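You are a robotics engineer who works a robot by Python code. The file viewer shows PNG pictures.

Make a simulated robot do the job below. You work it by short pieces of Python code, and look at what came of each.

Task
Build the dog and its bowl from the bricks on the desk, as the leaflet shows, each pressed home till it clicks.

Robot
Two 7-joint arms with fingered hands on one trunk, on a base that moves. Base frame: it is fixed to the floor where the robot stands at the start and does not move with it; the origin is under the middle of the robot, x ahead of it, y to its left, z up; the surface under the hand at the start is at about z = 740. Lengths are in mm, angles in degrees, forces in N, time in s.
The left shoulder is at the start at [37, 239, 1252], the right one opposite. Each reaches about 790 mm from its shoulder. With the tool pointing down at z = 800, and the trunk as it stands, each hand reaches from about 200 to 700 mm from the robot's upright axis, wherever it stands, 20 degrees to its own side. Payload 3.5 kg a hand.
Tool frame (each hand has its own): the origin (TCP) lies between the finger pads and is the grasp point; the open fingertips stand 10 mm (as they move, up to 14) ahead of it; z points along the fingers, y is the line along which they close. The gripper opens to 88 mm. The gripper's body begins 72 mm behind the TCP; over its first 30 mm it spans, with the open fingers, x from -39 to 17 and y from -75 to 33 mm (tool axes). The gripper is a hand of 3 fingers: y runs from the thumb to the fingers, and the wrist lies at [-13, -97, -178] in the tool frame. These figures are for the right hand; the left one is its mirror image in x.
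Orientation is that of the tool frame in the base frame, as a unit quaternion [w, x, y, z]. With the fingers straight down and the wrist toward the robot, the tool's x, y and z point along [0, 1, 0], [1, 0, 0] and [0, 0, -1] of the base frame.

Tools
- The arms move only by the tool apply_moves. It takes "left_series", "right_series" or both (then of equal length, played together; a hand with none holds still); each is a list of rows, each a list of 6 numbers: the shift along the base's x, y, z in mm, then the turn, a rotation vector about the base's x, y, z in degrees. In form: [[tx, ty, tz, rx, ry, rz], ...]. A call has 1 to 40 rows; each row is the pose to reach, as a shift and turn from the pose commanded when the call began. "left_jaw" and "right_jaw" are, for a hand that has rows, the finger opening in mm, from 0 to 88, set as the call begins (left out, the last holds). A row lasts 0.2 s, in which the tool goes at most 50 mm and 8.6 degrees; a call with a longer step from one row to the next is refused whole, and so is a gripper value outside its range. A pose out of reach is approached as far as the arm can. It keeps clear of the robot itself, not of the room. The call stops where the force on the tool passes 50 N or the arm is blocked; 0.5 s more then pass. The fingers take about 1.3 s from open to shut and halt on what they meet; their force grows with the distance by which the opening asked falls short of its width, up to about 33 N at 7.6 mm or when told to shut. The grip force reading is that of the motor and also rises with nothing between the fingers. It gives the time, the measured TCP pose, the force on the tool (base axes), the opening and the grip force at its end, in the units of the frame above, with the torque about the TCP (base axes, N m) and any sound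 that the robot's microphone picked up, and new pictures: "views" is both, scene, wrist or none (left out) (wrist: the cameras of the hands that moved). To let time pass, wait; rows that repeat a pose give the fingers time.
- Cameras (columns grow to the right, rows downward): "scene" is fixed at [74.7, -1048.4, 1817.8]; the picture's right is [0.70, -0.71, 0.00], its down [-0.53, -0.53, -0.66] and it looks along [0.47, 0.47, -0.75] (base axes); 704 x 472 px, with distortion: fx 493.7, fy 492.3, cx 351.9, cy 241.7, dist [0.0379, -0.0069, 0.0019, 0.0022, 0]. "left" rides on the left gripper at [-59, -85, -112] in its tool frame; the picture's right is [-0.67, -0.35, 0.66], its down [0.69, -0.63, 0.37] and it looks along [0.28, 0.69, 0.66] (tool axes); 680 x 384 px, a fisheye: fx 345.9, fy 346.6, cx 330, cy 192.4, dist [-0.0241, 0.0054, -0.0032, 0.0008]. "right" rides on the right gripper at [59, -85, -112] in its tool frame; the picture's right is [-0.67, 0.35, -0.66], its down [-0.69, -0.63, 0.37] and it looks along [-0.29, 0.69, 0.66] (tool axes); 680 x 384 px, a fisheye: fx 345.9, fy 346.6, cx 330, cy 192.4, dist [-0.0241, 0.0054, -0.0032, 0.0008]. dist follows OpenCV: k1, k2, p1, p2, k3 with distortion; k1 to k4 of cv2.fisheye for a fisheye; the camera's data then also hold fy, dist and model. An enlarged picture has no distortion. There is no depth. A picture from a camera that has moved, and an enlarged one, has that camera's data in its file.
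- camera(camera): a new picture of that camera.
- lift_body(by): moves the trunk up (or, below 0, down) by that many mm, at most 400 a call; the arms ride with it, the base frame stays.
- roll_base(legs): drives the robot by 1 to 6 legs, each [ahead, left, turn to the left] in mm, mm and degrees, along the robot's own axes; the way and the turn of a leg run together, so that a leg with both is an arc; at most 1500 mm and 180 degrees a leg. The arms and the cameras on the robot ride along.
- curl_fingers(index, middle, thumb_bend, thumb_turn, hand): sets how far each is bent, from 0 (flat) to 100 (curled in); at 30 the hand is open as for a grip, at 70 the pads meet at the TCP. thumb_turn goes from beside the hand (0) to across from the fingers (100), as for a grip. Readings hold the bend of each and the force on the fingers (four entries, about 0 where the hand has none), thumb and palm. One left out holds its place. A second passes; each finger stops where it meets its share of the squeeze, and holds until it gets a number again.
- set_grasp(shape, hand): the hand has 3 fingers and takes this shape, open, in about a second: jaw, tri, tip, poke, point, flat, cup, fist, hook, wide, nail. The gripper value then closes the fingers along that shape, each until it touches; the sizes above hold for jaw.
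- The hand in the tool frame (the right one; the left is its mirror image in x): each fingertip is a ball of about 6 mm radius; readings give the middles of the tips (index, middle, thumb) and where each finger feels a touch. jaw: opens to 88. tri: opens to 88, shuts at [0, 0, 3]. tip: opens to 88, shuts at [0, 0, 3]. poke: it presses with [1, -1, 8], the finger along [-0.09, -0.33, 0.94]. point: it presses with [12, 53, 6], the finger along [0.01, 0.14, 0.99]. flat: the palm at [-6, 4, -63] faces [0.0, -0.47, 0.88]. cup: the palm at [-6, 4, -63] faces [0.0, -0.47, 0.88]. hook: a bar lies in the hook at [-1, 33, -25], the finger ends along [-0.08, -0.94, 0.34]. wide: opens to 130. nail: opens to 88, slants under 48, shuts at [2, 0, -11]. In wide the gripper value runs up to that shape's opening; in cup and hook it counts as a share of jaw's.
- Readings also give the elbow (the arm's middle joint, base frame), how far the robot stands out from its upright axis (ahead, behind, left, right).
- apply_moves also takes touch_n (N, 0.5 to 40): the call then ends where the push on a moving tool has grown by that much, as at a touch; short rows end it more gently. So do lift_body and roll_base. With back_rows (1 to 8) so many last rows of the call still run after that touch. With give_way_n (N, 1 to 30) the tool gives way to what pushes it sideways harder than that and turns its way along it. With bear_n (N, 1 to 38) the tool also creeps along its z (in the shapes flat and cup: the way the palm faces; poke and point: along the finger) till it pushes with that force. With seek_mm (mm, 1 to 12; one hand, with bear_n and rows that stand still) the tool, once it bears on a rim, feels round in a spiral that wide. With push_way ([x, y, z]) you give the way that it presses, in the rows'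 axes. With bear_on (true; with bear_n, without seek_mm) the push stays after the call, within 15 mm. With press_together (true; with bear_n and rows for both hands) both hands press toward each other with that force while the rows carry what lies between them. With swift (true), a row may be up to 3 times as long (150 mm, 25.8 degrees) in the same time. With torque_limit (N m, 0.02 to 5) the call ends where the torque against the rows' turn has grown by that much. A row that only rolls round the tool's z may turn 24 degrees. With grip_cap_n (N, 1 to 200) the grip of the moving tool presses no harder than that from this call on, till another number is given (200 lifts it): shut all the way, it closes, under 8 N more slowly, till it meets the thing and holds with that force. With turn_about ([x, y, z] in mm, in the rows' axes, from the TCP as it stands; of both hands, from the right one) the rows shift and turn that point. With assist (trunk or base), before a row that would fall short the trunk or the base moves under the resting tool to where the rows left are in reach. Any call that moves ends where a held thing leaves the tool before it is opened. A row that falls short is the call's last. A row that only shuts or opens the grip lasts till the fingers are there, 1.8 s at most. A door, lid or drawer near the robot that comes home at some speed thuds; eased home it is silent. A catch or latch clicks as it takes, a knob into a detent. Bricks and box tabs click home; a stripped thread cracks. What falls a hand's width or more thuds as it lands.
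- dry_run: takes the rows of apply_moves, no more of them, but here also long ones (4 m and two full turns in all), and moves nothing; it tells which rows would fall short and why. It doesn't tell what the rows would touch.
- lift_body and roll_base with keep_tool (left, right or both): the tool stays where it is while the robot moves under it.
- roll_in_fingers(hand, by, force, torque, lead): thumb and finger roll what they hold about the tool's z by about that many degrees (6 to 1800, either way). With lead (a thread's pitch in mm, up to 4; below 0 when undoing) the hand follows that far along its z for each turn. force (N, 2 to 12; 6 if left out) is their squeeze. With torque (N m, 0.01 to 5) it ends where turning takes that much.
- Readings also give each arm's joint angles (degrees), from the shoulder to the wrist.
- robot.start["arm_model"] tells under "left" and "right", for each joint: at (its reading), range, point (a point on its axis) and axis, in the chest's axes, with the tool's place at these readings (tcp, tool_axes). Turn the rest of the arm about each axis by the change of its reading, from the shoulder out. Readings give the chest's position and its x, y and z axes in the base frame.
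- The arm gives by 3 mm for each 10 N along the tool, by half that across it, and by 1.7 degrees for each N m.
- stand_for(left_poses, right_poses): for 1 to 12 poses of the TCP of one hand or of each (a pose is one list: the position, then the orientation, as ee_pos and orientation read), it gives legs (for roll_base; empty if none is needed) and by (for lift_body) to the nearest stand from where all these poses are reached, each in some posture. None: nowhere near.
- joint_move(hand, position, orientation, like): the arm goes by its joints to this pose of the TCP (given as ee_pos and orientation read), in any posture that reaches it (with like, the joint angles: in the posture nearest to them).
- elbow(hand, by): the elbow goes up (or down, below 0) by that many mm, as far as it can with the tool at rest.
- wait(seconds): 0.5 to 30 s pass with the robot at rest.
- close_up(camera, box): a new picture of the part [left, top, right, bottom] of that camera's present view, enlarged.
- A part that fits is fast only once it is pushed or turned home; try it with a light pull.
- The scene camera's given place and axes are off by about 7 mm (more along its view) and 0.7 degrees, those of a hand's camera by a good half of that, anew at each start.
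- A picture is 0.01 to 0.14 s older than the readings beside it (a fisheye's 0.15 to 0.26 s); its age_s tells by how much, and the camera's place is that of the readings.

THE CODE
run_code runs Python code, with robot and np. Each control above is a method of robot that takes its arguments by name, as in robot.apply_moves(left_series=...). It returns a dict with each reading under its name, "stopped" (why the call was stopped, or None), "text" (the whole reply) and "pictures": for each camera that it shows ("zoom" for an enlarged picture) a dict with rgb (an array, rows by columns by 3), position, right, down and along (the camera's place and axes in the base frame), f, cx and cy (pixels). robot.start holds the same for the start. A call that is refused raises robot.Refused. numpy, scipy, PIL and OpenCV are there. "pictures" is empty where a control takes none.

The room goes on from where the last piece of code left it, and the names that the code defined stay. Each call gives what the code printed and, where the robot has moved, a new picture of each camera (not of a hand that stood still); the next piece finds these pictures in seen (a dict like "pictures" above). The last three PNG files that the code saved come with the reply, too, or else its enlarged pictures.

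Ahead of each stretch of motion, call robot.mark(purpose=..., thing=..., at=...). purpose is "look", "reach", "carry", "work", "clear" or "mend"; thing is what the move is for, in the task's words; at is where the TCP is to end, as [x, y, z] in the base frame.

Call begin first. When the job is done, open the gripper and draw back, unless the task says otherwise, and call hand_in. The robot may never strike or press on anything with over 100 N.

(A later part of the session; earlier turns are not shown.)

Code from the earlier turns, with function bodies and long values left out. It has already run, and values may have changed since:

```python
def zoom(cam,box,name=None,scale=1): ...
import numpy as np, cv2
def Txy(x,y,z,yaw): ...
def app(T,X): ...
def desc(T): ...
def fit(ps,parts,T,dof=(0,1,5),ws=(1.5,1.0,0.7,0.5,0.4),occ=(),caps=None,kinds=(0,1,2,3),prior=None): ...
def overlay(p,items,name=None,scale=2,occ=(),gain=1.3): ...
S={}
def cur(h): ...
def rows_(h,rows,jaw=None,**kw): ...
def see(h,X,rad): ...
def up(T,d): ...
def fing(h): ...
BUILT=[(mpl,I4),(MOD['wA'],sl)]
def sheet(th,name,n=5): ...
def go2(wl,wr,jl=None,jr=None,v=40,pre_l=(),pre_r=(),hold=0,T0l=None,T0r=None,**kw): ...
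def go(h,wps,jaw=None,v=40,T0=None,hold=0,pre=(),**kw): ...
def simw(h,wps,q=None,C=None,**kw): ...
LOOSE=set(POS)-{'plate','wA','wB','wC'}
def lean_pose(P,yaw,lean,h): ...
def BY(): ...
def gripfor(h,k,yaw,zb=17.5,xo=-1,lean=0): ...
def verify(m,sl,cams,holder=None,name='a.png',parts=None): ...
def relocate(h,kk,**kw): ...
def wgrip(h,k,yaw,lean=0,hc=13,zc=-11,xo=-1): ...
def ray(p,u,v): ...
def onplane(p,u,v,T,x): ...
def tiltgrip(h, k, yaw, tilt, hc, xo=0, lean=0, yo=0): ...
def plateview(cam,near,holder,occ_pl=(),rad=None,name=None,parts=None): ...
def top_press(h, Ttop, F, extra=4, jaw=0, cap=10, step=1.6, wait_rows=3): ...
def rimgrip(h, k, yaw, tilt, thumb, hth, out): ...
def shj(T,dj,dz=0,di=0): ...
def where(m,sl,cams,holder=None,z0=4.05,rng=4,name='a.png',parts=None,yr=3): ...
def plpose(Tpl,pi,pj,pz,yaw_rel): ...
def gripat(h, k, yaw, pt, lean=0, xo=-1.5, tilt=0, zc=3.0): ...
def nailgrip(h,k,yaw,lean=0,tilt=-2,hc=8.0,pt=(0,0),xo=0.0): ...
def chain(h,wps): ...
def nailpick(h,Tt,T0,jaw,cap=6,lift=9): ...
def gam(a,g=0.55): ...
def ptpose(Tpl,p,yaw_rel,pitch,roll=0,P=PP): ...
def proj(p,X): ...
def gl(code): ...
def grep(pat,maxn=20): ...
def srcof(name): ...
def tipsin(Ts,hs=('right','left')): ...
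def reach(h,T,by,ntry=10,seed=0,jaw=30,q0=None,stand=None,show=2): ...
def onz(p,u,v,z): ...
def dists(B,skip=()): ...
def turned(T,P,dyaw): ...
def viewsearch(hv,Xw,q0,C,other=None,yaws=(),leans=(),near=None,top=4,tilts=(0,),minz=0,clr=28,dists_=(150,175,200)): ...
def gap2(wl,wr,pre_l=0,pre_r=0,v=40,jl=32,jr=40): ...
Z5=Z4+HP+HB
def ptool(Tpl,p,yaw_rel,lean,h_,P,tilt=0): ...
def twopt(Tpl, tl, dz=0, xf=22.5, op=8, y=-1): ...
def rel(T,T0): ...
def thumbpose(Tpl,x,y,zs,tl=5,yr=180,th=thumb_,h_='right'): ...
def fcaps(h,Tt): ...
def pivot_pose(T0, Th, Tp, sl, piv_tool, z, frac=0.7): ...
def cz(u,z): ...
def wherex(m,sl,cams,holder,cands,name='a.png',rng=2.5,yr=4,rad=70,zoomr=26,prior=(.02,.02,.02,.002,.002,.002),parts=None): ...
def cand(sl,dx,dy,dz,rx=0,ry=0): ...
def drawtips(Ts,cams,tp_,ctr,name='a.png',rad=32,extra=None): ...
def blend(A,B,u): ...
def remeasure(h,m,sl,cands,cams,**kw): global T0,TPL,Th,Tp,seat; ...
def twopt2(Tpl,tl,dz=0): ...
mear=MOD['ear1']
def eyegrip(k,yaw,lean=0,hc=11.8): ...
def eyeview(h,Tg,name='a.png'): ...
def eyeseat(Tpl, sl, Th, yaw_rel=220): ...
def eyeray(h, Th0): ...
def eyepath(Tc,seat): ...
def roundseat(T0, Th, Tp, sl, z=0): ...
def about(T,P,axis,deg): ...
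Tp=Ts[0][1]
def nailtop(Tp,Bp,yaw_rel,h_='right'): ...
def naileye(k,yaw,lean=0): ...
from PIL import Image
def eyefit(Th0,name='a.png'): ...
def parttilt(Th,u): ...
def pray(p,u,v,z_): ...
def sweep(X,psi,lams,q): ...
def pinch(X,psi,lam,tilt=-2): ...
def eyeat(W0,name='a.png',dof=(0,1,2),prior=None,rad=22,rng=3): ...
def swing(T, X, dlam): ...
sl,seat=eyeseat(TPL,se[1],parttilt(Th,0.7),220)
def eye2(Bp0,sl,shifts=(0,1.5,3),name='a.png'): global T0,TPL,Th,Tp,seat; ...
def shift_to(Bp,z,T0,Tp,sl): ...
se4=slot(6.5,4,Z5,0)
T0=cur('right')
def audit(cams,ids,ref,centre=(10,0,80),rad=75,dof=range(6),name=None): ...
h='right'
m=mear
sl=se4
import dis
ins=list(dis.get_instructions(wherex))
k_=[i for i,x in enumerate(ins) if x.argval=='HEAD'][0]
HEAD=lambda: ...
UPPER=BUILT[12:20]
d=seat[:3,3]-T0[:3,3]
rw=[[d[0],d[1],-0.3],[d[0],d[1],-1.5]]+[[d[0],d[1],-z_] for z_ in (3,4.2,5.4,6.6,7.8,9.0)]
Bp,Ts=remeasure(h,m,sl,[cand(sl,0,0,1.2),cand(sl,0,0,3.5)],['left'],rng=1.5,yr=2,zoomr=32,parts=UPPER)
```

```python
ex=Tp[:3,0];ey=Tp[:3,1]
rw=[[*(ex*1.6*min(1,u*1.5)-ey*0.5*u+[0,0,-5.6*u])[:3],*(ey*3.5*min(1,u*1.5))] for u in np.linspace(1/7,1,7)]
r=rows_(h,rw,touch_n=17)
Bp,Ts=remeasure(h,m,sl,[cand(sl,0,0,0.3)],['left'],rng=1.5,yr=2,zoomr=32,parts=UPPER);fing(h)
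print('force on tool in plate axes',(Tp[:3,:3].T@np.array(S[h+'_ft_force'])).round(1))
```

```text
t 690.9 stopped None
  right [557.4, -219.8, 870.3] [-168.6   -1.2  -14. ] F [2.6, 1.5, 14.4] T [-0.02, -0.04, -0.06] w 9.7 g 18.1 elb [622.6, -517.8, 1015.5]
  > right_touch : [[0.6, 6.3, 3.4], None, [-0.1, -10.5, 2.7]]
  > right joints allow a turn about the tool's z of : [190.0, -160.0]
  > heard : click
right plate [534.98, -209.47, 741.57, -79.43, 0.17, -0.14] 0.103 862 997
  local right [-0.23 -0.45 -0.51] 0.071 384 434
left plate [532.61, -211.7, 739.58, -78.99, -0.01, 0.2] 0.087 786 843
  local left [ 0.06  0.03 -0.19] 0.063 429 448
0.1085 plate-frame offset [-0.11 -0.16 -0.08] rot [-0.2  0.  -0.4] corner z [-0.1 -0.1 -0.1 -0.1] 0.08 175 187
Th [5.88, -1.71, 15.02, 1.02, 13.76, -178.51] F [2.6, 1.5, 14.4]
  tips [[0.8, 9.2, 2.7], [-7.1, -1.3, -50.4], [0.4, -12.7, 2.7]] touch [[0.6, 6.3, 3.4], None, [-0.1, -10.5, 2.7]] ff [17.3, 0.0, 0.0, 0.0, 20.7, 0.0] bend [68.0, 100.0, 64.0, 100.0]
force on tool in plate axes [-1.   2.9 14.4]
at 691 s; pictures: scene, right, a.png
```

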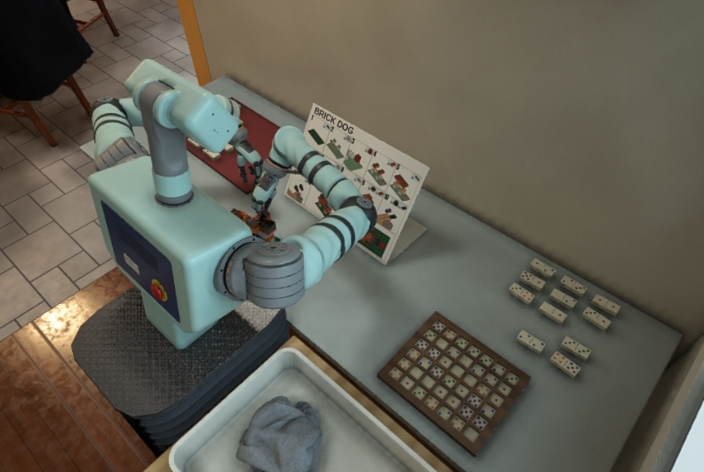

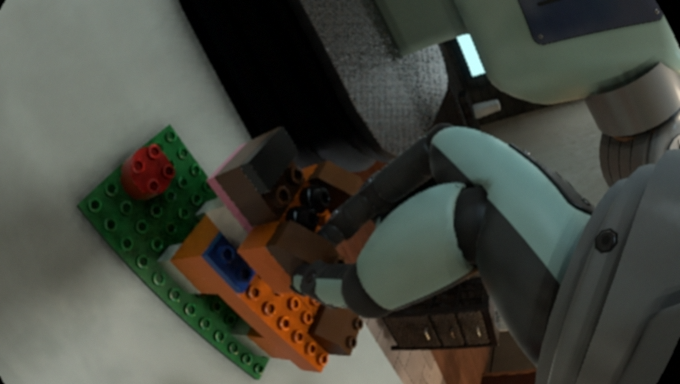

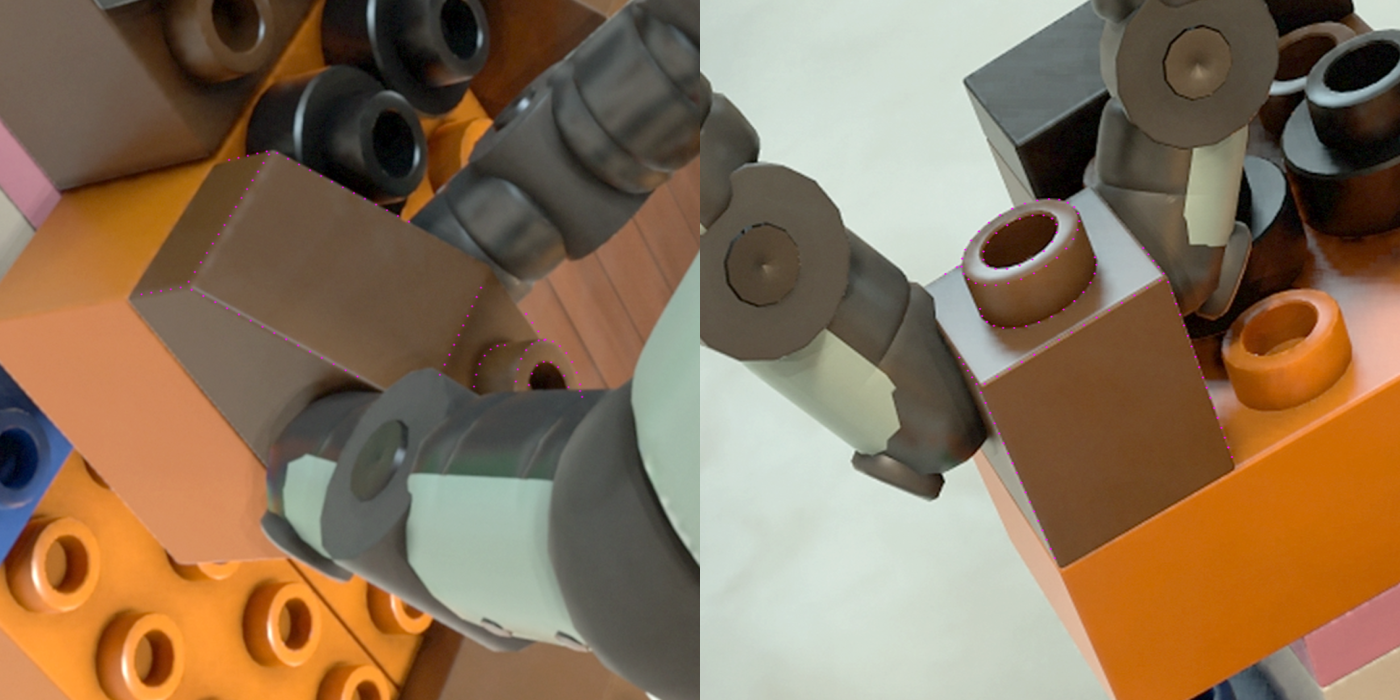

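```python
BUILT.append((mear,se4));LOOSE.discard('ear2')
robot.mark(purpose='clear',thing='second ear',at=[557.,-220.,900.])
ey=Tp[:3,1]
rows_('right',[list(ey*0.3+[0,0,2.0]),list(ey*0.6+[0,0,3.4])])
rows_('right',[[0,0,0.2],[0,0,0.5],[0,0,0.9]],jaw=19)
fing('right')
```

```text
t 691.6 stopped None
  right [557.8, -220.7, 871.1] [-168.6   -1.3  -13.9] F [1.6, 1.9, 7.6] T [0.01, -0.04, -0.03] w 9.6 g 17.8 elb [625.0, -517.4, 1020.4]
  > right_touch : [[1.3, 5.6, 2.8], None, [0.4, -10.3, 2.6]]
  > right joints allow a turn about the tool's z of : [190.0, -160.0]
t 693.5 stopped None
  right [557.2, -219.2, 870.0] [-168.6   -1.3  -13.9] F [0.0, 1.0, 0.5] T [-0.03, -0.01, 0.02] w 19.8 g 0.0 elb [621.8, -516.4, 1016.3]
  > right joints allow a turn about the tool's z of : [180.0, -160.0]
  tips [[-0.4, 14.2, 3.5], [-7.1, -1.3, -50.4], [0.5, -17.7, 3.2]] touch [[1.3, 5.6, 2.8], None, [0.4, -10.3, 2.6]] ff [0.1, 0.0, 0.1, 0.0, 0.1, 0.0] bend [62.0, 100.0, 61.0, 100.0]
at 693 s; pictures: scene, right
```

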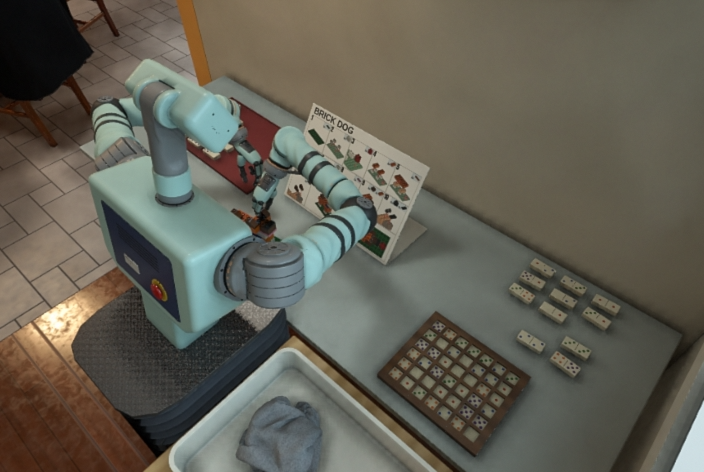

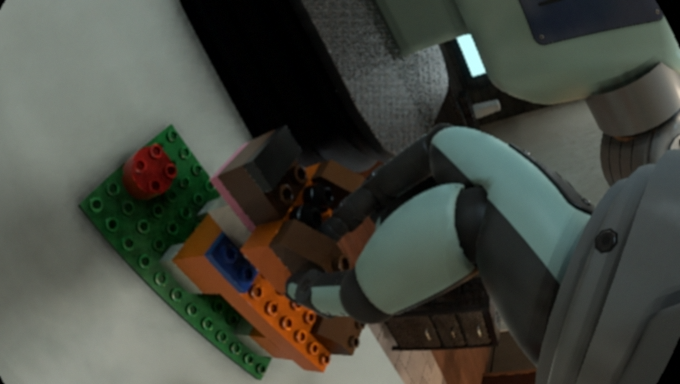

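```python
rows_('right',[[0,0,3],[0,0,9],[0,0,18],[0,0,26],[0,0,30],[0,0,30]])
TPL=Txy(534,-210.3,739.84,-79.3)
vs=audit(['left','right'],range(len(BUILT)),[0,1,2,6,7,8,9,10,11])
for v,n_ in zip(vs,('a.png','b.png')): Image.fromarray(cv2.resize(gam(v['rgb'],.65),None,fx=2,fy=2,interpolation=cv2.INTER_CUBIC)).save(n_)
```

```text
t 694.9 stopped None
  right [558.5, -220.0, 898.9] [-168.6   -1.3  -13.9] F [-0.1, -0.7, -0.2] T [0.01, -0.01, 0.01] w 19.7 g 0.0 elb [628.6, -516.3, 1033.6]
  > right joints allow a turn about the tool's z of : [180.0, -160.0]
left [532.38, -211.79, 739.35, -79.35, -0.09, 0.23] 0.096 2482 2590
right [534.96, -208.78, 739.83, -79.46, -0.01, 0.17] 0.091 2890 3249
plate   [-0.    0.   -0.02] [-0.    0.03 -0.02] 0.094 2133 2309
legFL   [0.06 0.02 0.  ] [ 0.98 -1.08 -0.71] 0.063 47 58
legFR n/a
legBL   [ 0.05 -0.04  0.  ] [-0.06 -0.19 -0.16] 0.037 28 28
legBR n/a
bowl    [0.08 0.56 0.98] [-0.06  0.18 -0.17] 0.097 292 338
hipB    [ 0.01 -0.1   0.  ] [-0.06  0.19  0.22] 0.021 27 27
hipF    [-0.29  0.01 -0.92] [-0.62  0.97 -0.08] 0.017 64 66
bodyL   [-0.05 -0.05 -0.04] [-0.16  0.1   0.05] 0.066 1109 1123
bodyR   [-0.02  0.07  0.04] [ 0.17  0.   -0.01] 0.058 597 603
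tail    [0.26 0.01 0.2 ] [-0.16 -0.75  0.03] 0.102 331 363
collar  [0.15 0.03 0.02] [-0.12 -0.4   0.18] 0.101 322 376
neck    [-0.04 -0.04 -0.17] [-0.42 -0.05 -0.29] 0.034 63 65
pink    [0.09 0.08 0.13] [-0.45  0.78 -0.1 ] 0.035 55 57
head    [0.21 0.23 0.33] [-0.16 -0.28  0.26] 0.064 354 373
snout   [0.12 0.18 0.26] [-0.5   0.3  -0.17] 0.076 214 253
nose    [0.12 0.41 0.24] [-0.53  0.51 -0.01] 0.04 168 173
eye1    [0.27 0.39 0.19] [ 0.79  1.94 -3.85] 0.101 151 174
eye2    [0.26 0.51 0.38] [0.86 0.64 2.99] 0.107 124 144
ear1    [0.46 0.3  0.32] [ 0.26 -0.39  0.5 ] 0.077 263 283
ear2    [0.37 0.2  0.15] [-0.16 -0.45  0.3 ] 0.066 254 296
at 695 s; pictures: scene, right, a.png, b.png
```

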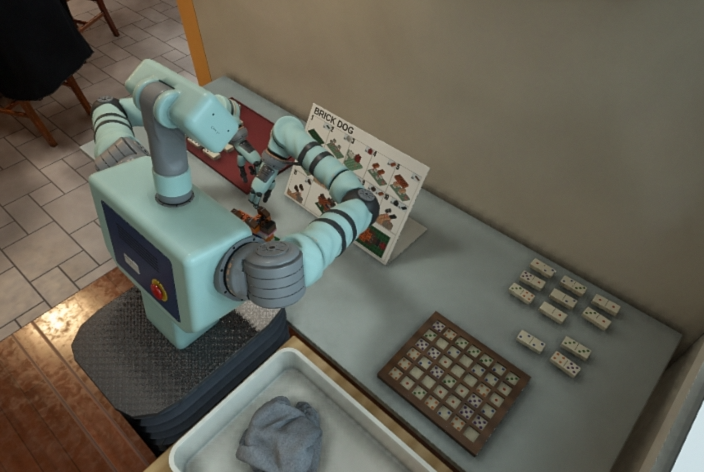

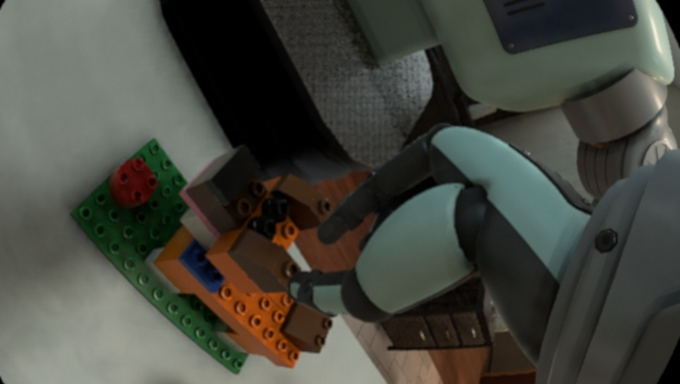

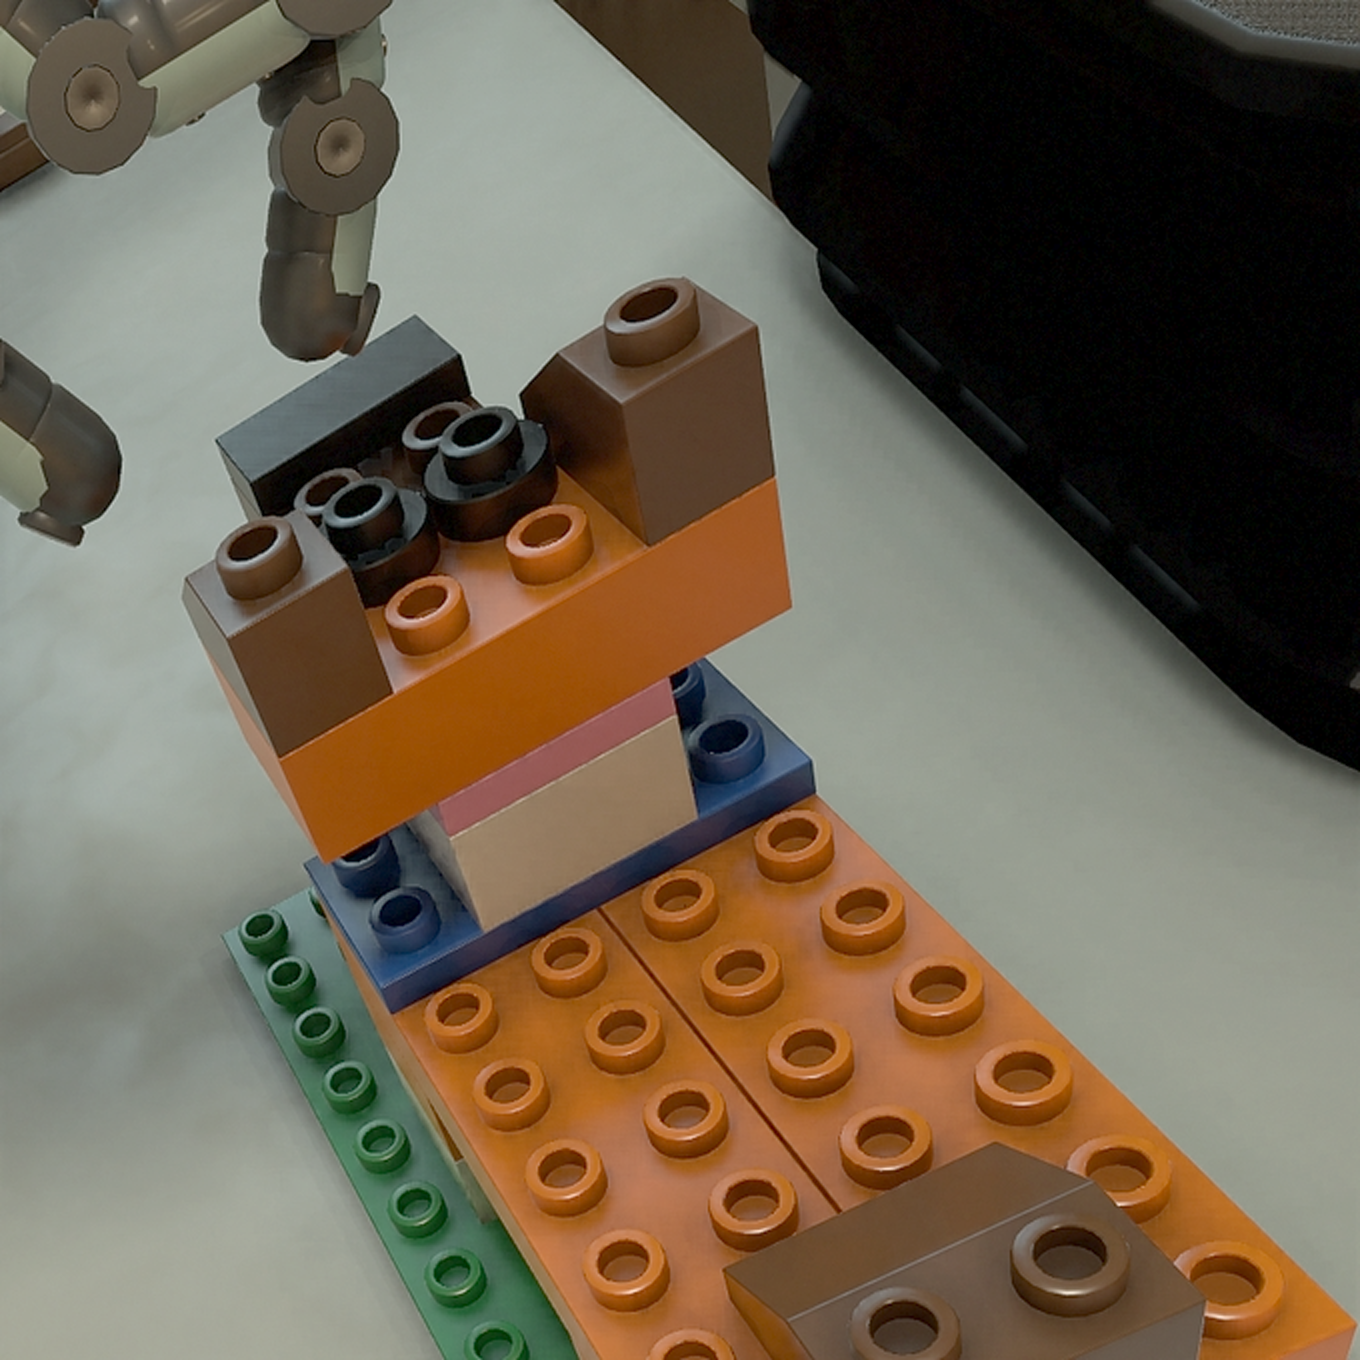

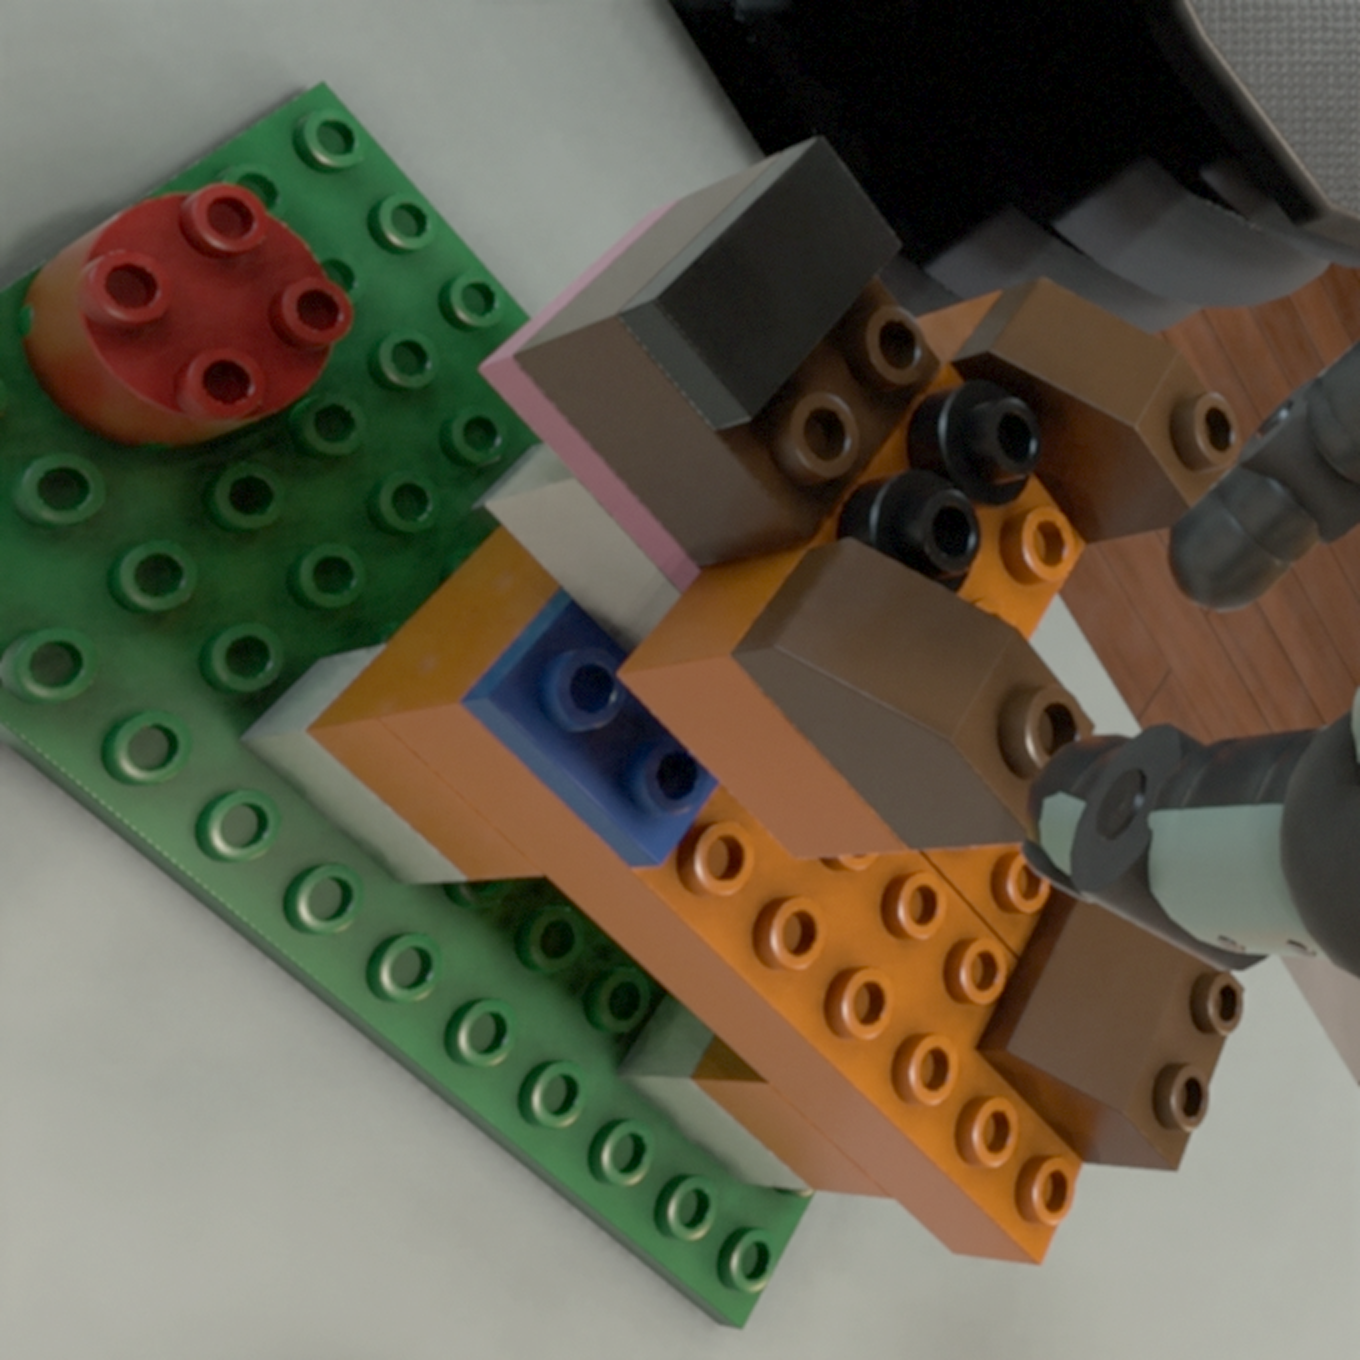

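```python
q,Tq=plateview('right',app(TPL,[20,0,115]),None,[],70);Tn=q['tool']
Tq=Txy(*desc(Tq)[:3],desc(Tq)[3])
Ttop=ptool(Tq,[22.8,0,Z5+10.35],270,-6,'right',[0.4,-1.0,10.3],tilt=-2);print(desc(Tn),desc(Ttop))
robot.mark(purpose='mend',thing='press the head home on the neck',at=[float(v) for v in Ttop[:3,3].round()])
mid=blend(Tn,Ttop,0.75);mid[2,3]=Tn[2,3]-1
go('right',[mid,up(Ttop,6)],jaw=0,grip_cap_n=12,T0=Tn,v=7,hold=2)
q,Tq=plateview('right',app(TPL,[20,0,115]),None,[],70);Tn=q['tool']
tips=app(np.linalg.inv(Tq)@Tn,np.array(S['right_fingertips'])[[0,2]]);print((tips-[24,0,Z5+10.35]).round(1))
sheet([gam(see(c_,app(Tq,[24,0,128]),30)['rgb'],.6) for c_ in('right','left')],'a.png',2)
```

```text
right plate [534.97, -208.8, 739.94, -79.44, 0.06, 0.1] 0.107 4142 4679
[560.33, -218.71, 899.77, -78.93, 13.86, 178.58] [538.64, -232.0, 875.5, -79.44, 6.0, 178.0]
t 697.2 stopped None
  right [536.9, -233.8, 882.9] [-168.9   -2.1   -6.5] F [0.1, -0.8, 0.7] T [0.03, 0.03, 0.01] w 0.0 g 12.2 elb [627.4, -511.4, 1039.7]
  > left_mean force : [-0.27, 0.04, 0.14]
  > right_mean force : [0.05, -0.01, -0.08]
  > right joints allow a turn about the tool's z of : [180.0, -170.0]
right plate [534.68, -209.33, 740.16, -79.52, -0.02, 0.07] 0.113 4259 4870
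[[ 1.1 -2.1 13.3]
 [-2.6  3.  15.3]]
at 697 s; pictures: scene, right, a.png
```

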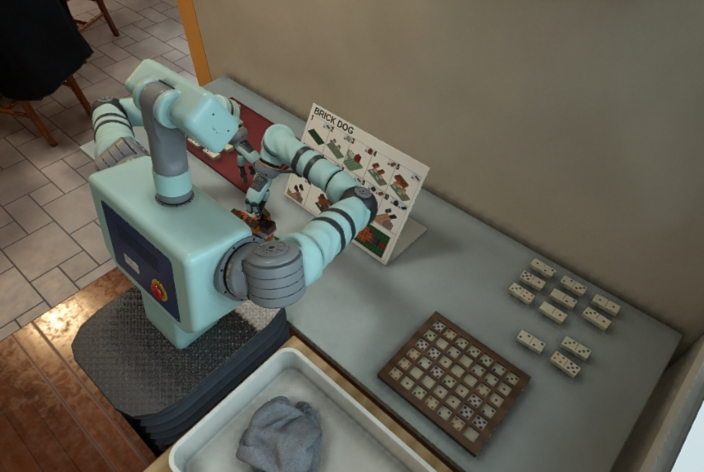

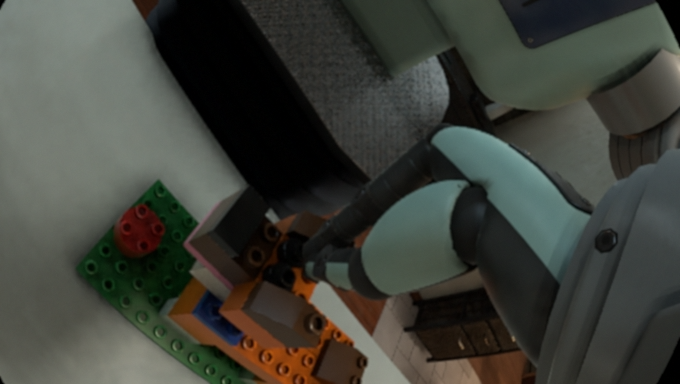

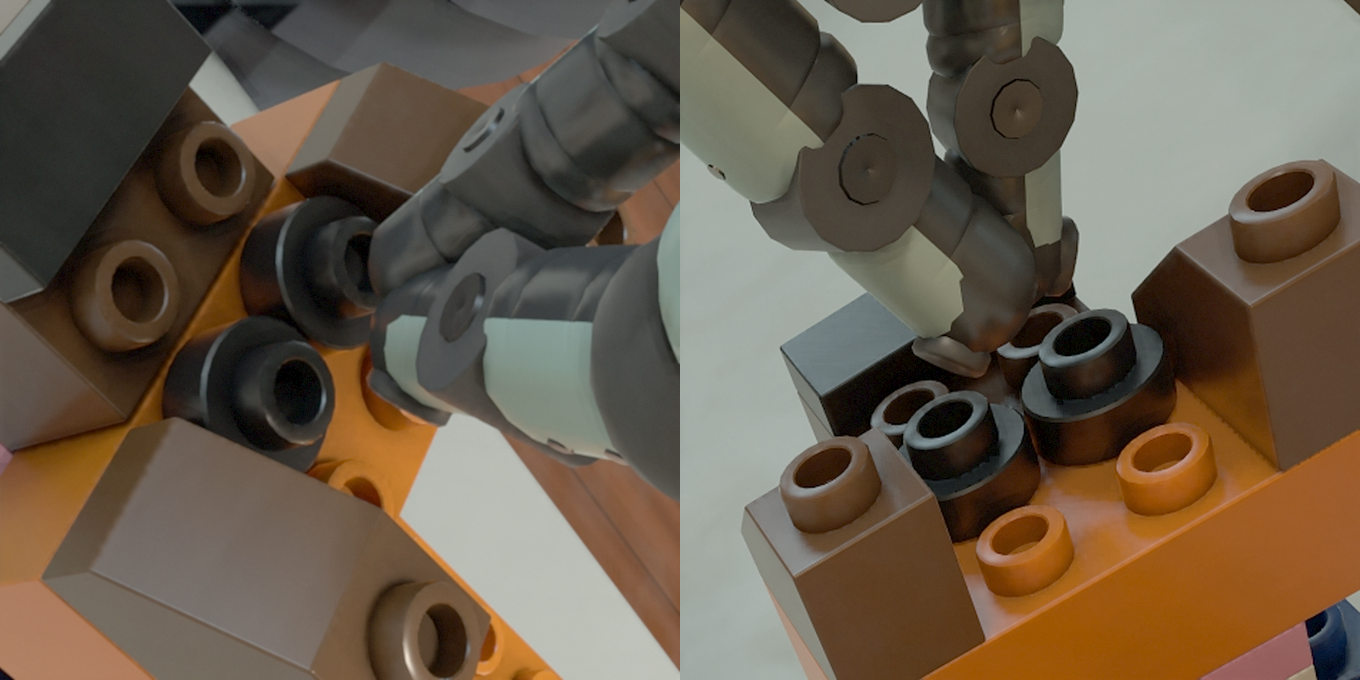

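```python
r=rows_('right',[[0,0,-z_] for z_ in (3,5.5,7.5,9,10.5,12,13.5,15,16.5)],touch_n=22)
print('force on tool in plate axes',(Tq[:3,:3].T@np.array(S['right_ft_force'])).round(1));fing('right')
sheet([gam(see(c_,app(Tq,[24,0,128]),30)['rgb'],.6) for c_ in('right','left')],'a.png',2)
```

```text
t 699.4 stopped stopped in row 9 (right hand): the force on the tool changed by as much as was asked; the commanded pose now lies on the row's line, as far along as the tool got
  right [536.5, -233.9, 875.5] [-168.9   -2.1   -6.5] F [0.9, -0.3, 3.1] T [0.03, -0.03, 0.02] w 0.0 g 12.0 elb [627.0, -508.5, 1031.4]
  > right joints allow a turn about the tool's z of : [180.0, -170.0]
  > stopped in row 9 (right hand) : the force on the tool changed by as much as was asked; the commanded pose now lies on the row's line, as far along as the tool got
force on tool in plate axes [0.5 0.8 3.1]
  tips [[2.0, 0.8, 3.3], [-7.7, -2.2, -49.1], [-2.3, -4.2, 1.9]] touch [[1.3, 5.6, 2.8], None, [0.4, -10.3, 2.6]] ff [0.1, 0.0, 0.0, 0.0, 0.1, 0.1] bend [70.0, 100.0, 70.0, 100.0]
at 699 s; pictures: scene, right, a.png
```

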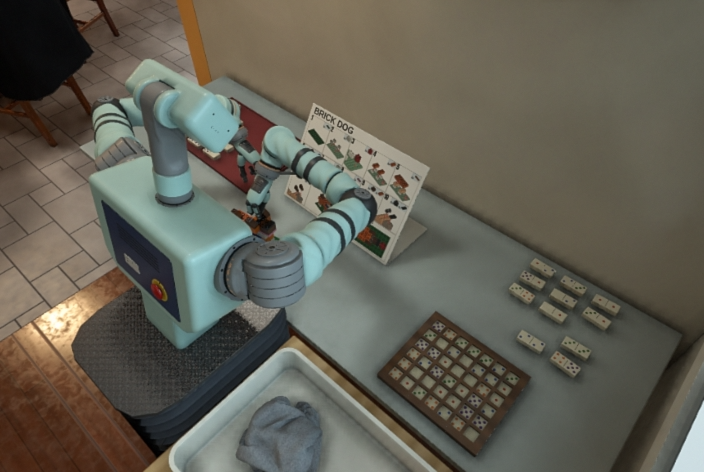

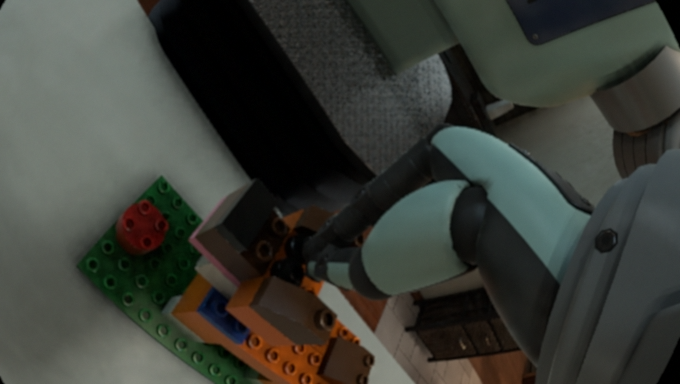

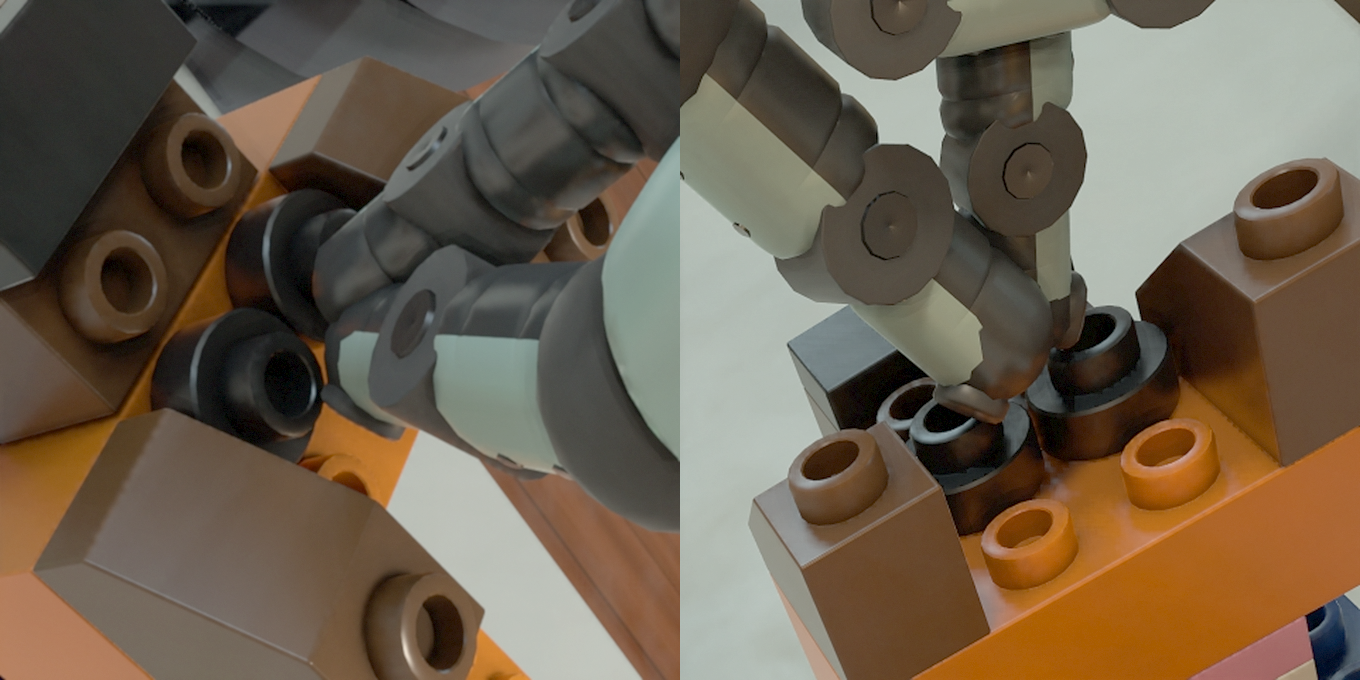

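```python
T0=cur('right');TL0=cur('left')
TRe=lean_pose((600,-400,935),110,0,'right');TLe=lean_pose((600,-20,935),-75,8,'left')
robot.mark(purpose='clear',thing='the finished dog',at=[600.,-400.,935.])
rows_('right',[[0,0,4],[0,0,14],[0,0,28],[0,0,42]])
wr=[blend(cur('right'),TRe,0.35),TRe];wr[0][:3,3]=[560,-290,945]
wl=[TLe]
_,w1_,e1_=simw('right',wr,jaw=70);_,w2_,e2_=simw('left',wl,jaw=70);g_=gap2(wl,wr,jl=70,jr=70)
assert e1_<2 and e2_<2 and g_>25 and min([v[0] for v in w1_.values()]+[v[0] for v in w2_.values()])>12
go2(wl,wr,jl=70,jr=70,v=36,hold=1)
```

```text
t 700.7 stopped None
  right [535.7, -235.1, 917.7] [-168.9   -2.1   -6.5] F [0.6, -0.1, 0.6] T [0.02, 0.03, -0.03] w 0.0 g 12.0 elb [633.4, -509.6, 1062.9]
  > right joints allow a turn about the tool's z of : [180.0, -20.0]
right ikerr 0.2 elbow [ 583. -765. 1082.] wrist [ 645. -487. 1113.] q [ 74.  61. -56. 127. 125. -75.  -9.] {'build': (31, 'finger')}
left ikerr 0.1 elbow [ 346.  191. 1136.] wrist [ 611.   83. 1109.] q [ 23.  96. -14. 116. 150. -78. -31.] {}
gaps [75, 117, 155, 176, 183, 194, 202, 202, 202, 202, 202, 202, 202]
t 704.7 stopped None
  left [599.4, -19.1, 935.4] [-74.9  -0.   -7.6] F [0.5, -0.7, 0.0] T [0.0, 0.0, -0.01] w 72.5 g 0.1 elb [340.5, 191.2, 1141.4]
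  right [599.6, -399.8, 934.6] [109.9   0.2   0.4] F [0.4, -0.2, 0.7] T [0.01, -0.03, -0.01] w 75.6 g 0.0 elb [581.2, -766.9, 1087.6]
  > left joints allow a turn about the tool's z of : [30.0, -50.0]
  > right joints allow a turn about the tool's z of : [50.0, -70.0]
at 705 s; pictures: scene, right, left
```

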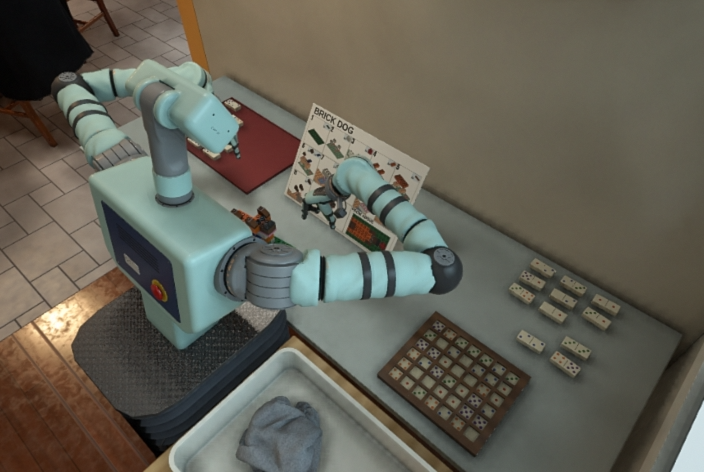

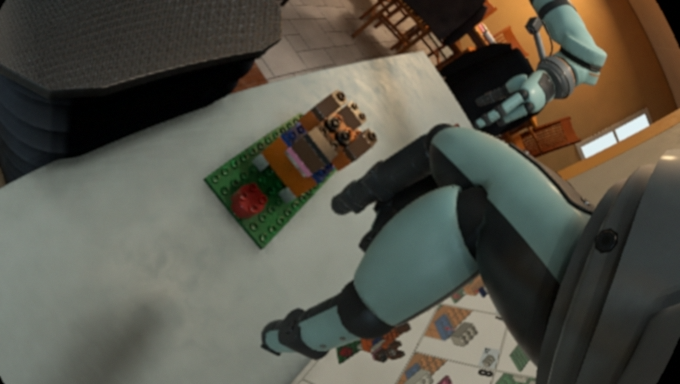

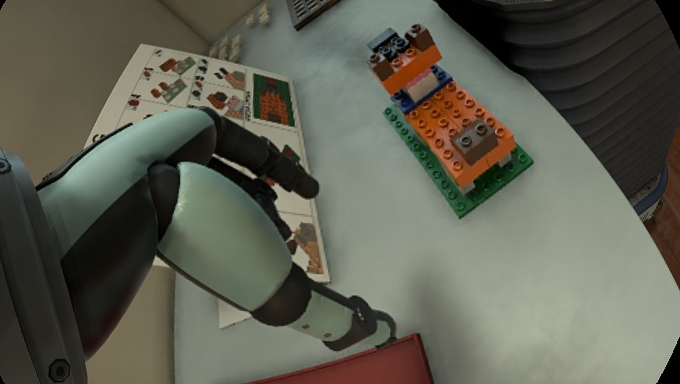

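```python
vs=audit(['left','right'],range(len(BUILT)),[0,1,2,3,4,6,7,8,9,10,11],centre=(0,0,65),rad=100)
for v,n_ in zip(vs,('a.png','b.png')): Image.fromarray(cv2.resize(gam(v['rgb'],.7),None,fx=1.6,fy=1.6,interpolation=cv2.INTER_CUBIC)).save(n_)
z3=zoom('left',[235,60,325,140],'c.png',1)
```

```text
left [534.03, -211.53, 740.26, -79.29, -0.12, 0.38] 0.122 3719 3944
right [533.91, -211.28, 741.42, -79.43, 0.09, 0.05] 0.109 2487 2794
plate   [-0.02  0.01 -0.06] [ 0.02 -0.01  0.01] 0.105 2866 3076
legFL   [ 3.63 -0.51 -0.76] [-2.09 -1.4  -2.08] 0.062 52 66
legFR   [4.39 0.1  0.6 ] [0.01 1.12 0.73] 0.042 48 75
legBL   [-1.11 -0.02 -0.86] [-0.64 -0.6  -0.17] 0.022 31 34
legBR   [-0.17  0.11  0.  ] [ 0.36  0.06 -0.32] 0.022 18 18
bowl    [ 0.74 -0.2   0.96] [-0.34  0.09  0.13] 0.088 288 305
hipB    [ 0.01 -0.01 -0.  ] [-0.75  0.11 -0.31] 0.036 19 21
hipF    [-0.53  0.05 -0.45] [-0.22  0.24 -0.03] 0.038 72 73
bodyL   [-0.11 -0.06  0.01] [-0.13  0.1   0.04] 0.079 752 764
bodyR   [ 0.42 -0.14 -0.39] [-0.01 -0.12 -0.03] 0.069 642 649
tail    [0.21 0.05 0.13] [-0.16 -0.65 -0.14] 0.118 447 477
collar  [ 0.37 -0.04  0.19] [-0.21 -1.65  0.07] 0.12 427 495
neck    [-0.06 -0.05  0.45] [ 0.3   0.88 -0.48] 0.029 60 61
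pink    [ 2.05 -0.29  1.66] [-0.14 -1.11  0.25] 0.022 74 101
head    [0.28 0.07 0.38] [ 0.07 -1.   -0.08] 0.106 326 352
snout   [0.14 0.11 0.3 ] [ 0.12 -0.54  0.01] 0.069 150 169
nose    [-0.05  0.12  0.21] [0.02 0.14 0.13] 0.039 176 182
eye1    [-0.08  0.15  0.24] [ 0.83  1.82 -3.23] 0.112 145 167
eye2    [-0.05 -0.24  0.36] [-1.2   1.17 -6.63] 0.104 144 162
ear1    [0.26 0.02 0.26] [ 0.38 -0.71 -0.12] 0.093 295 312
ear2    [ 0.28 -0.03  0.46] [ 0.85 -1.14 -0.29] 0.117 306 344
at 705 s; pictures: a.png, b.png, c.png
```

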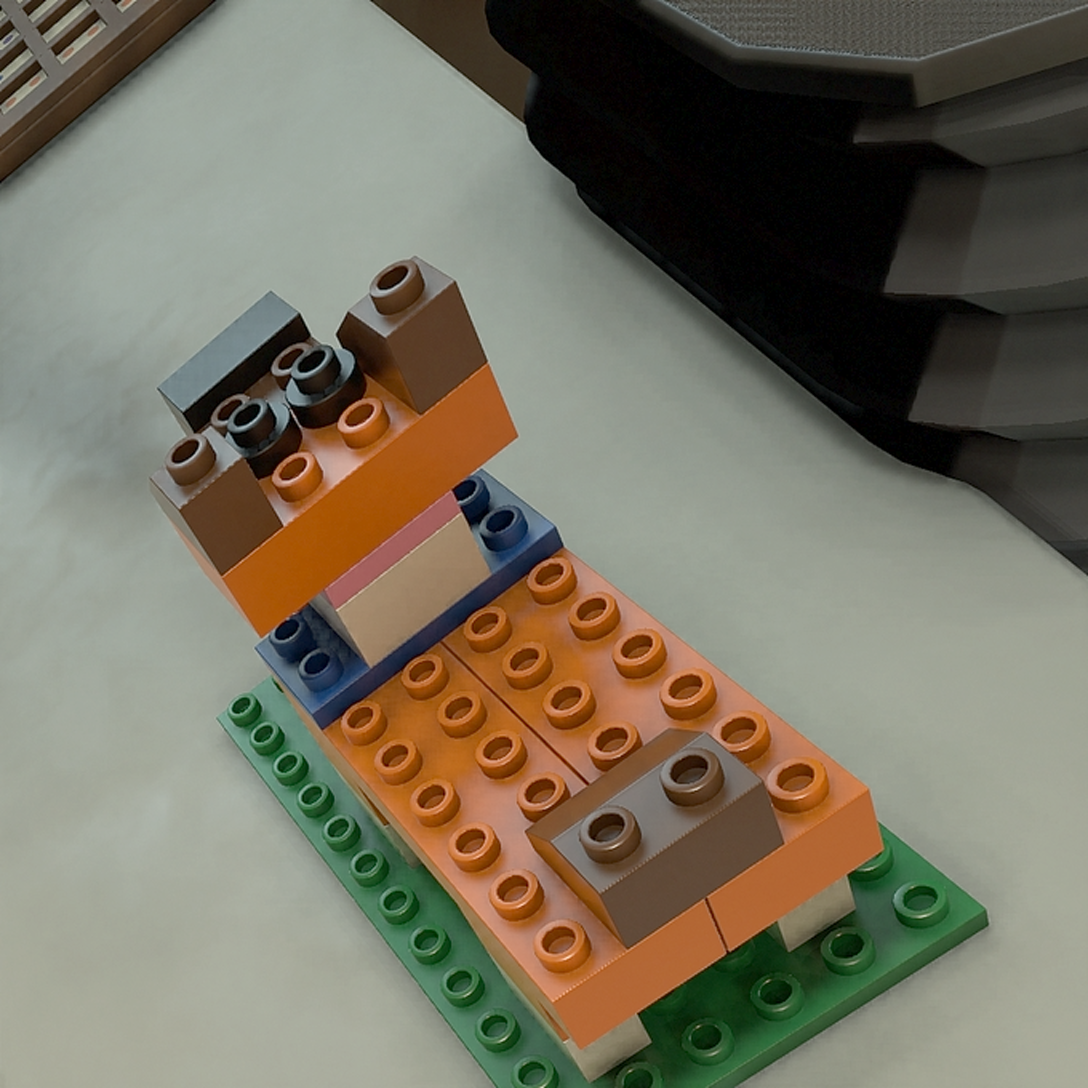

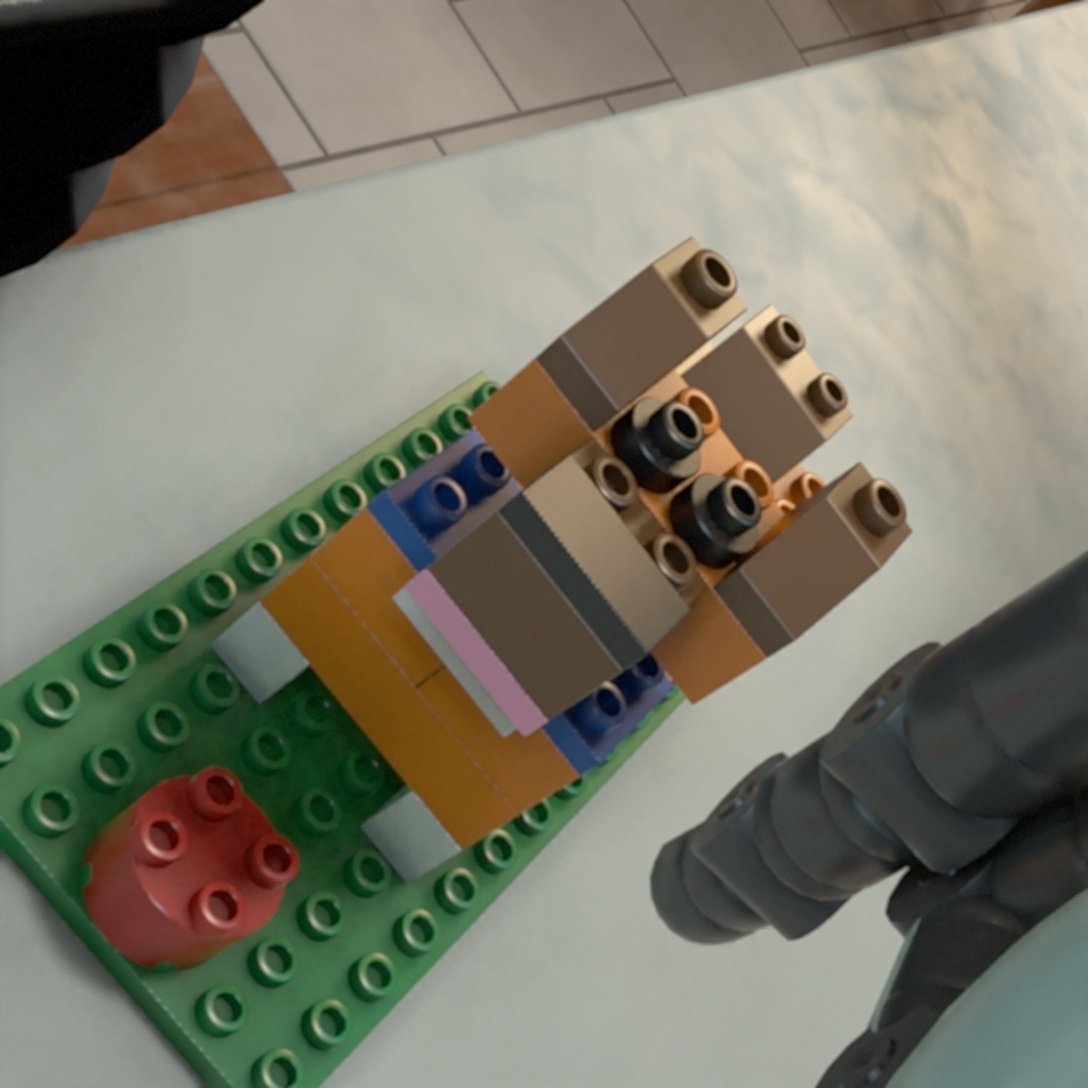

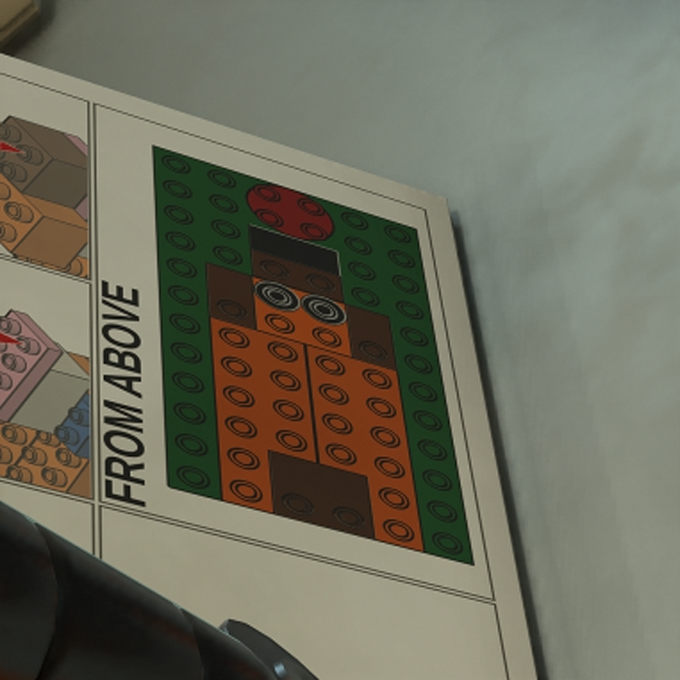

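```python
ims=[]
for cam,c_,rd in(('right',(32,0,28),48),('right',(52,0,92),40),('right',(80,0,15),30),('left',(-75,0,25),50)):
    q=see(cam,app(TPL,c_),rd);T=[v for v,cm in zip(vs,('left','right')) if cm==cam]
    T0_={'left':Txy(534.03,-211.53,740.26,-79.29),'right':Txy(533.91,-211.28,741.42,-79.43)}[cam]
    T,inf=fit(q,BUILT,T0_,dof=range(6),ws=(1,.7,.5,.4),prior=(.02,.02,.02,.5,.5,.5));print(cam,desc(T),inf['med'],inf['used'],inf['n'])
    q['rgb']=gam(q['rgb'],.7);ims.append(overlay(q,[(BUILT,T)],None,1,gain=1.0))
sheet(ims,'a.png',2)
```

```text
right [533.99, -211.52, 741.66, -79.46, -0.07, 0.08] 0.09 2239 2389
right [533.96, -211.25, 741.47, -79.43, -0.05, 0.11] 0.094 2294 2430
right [533.94, -210.97, 741.19, -79.48, 0.16, 0.11] 0.085 1640 1814
left [533.93, -211.44, 740.04, -79.32, -0.04, 0.32] 0.076 2395 2476
at 705 s; pictures: a.png
```

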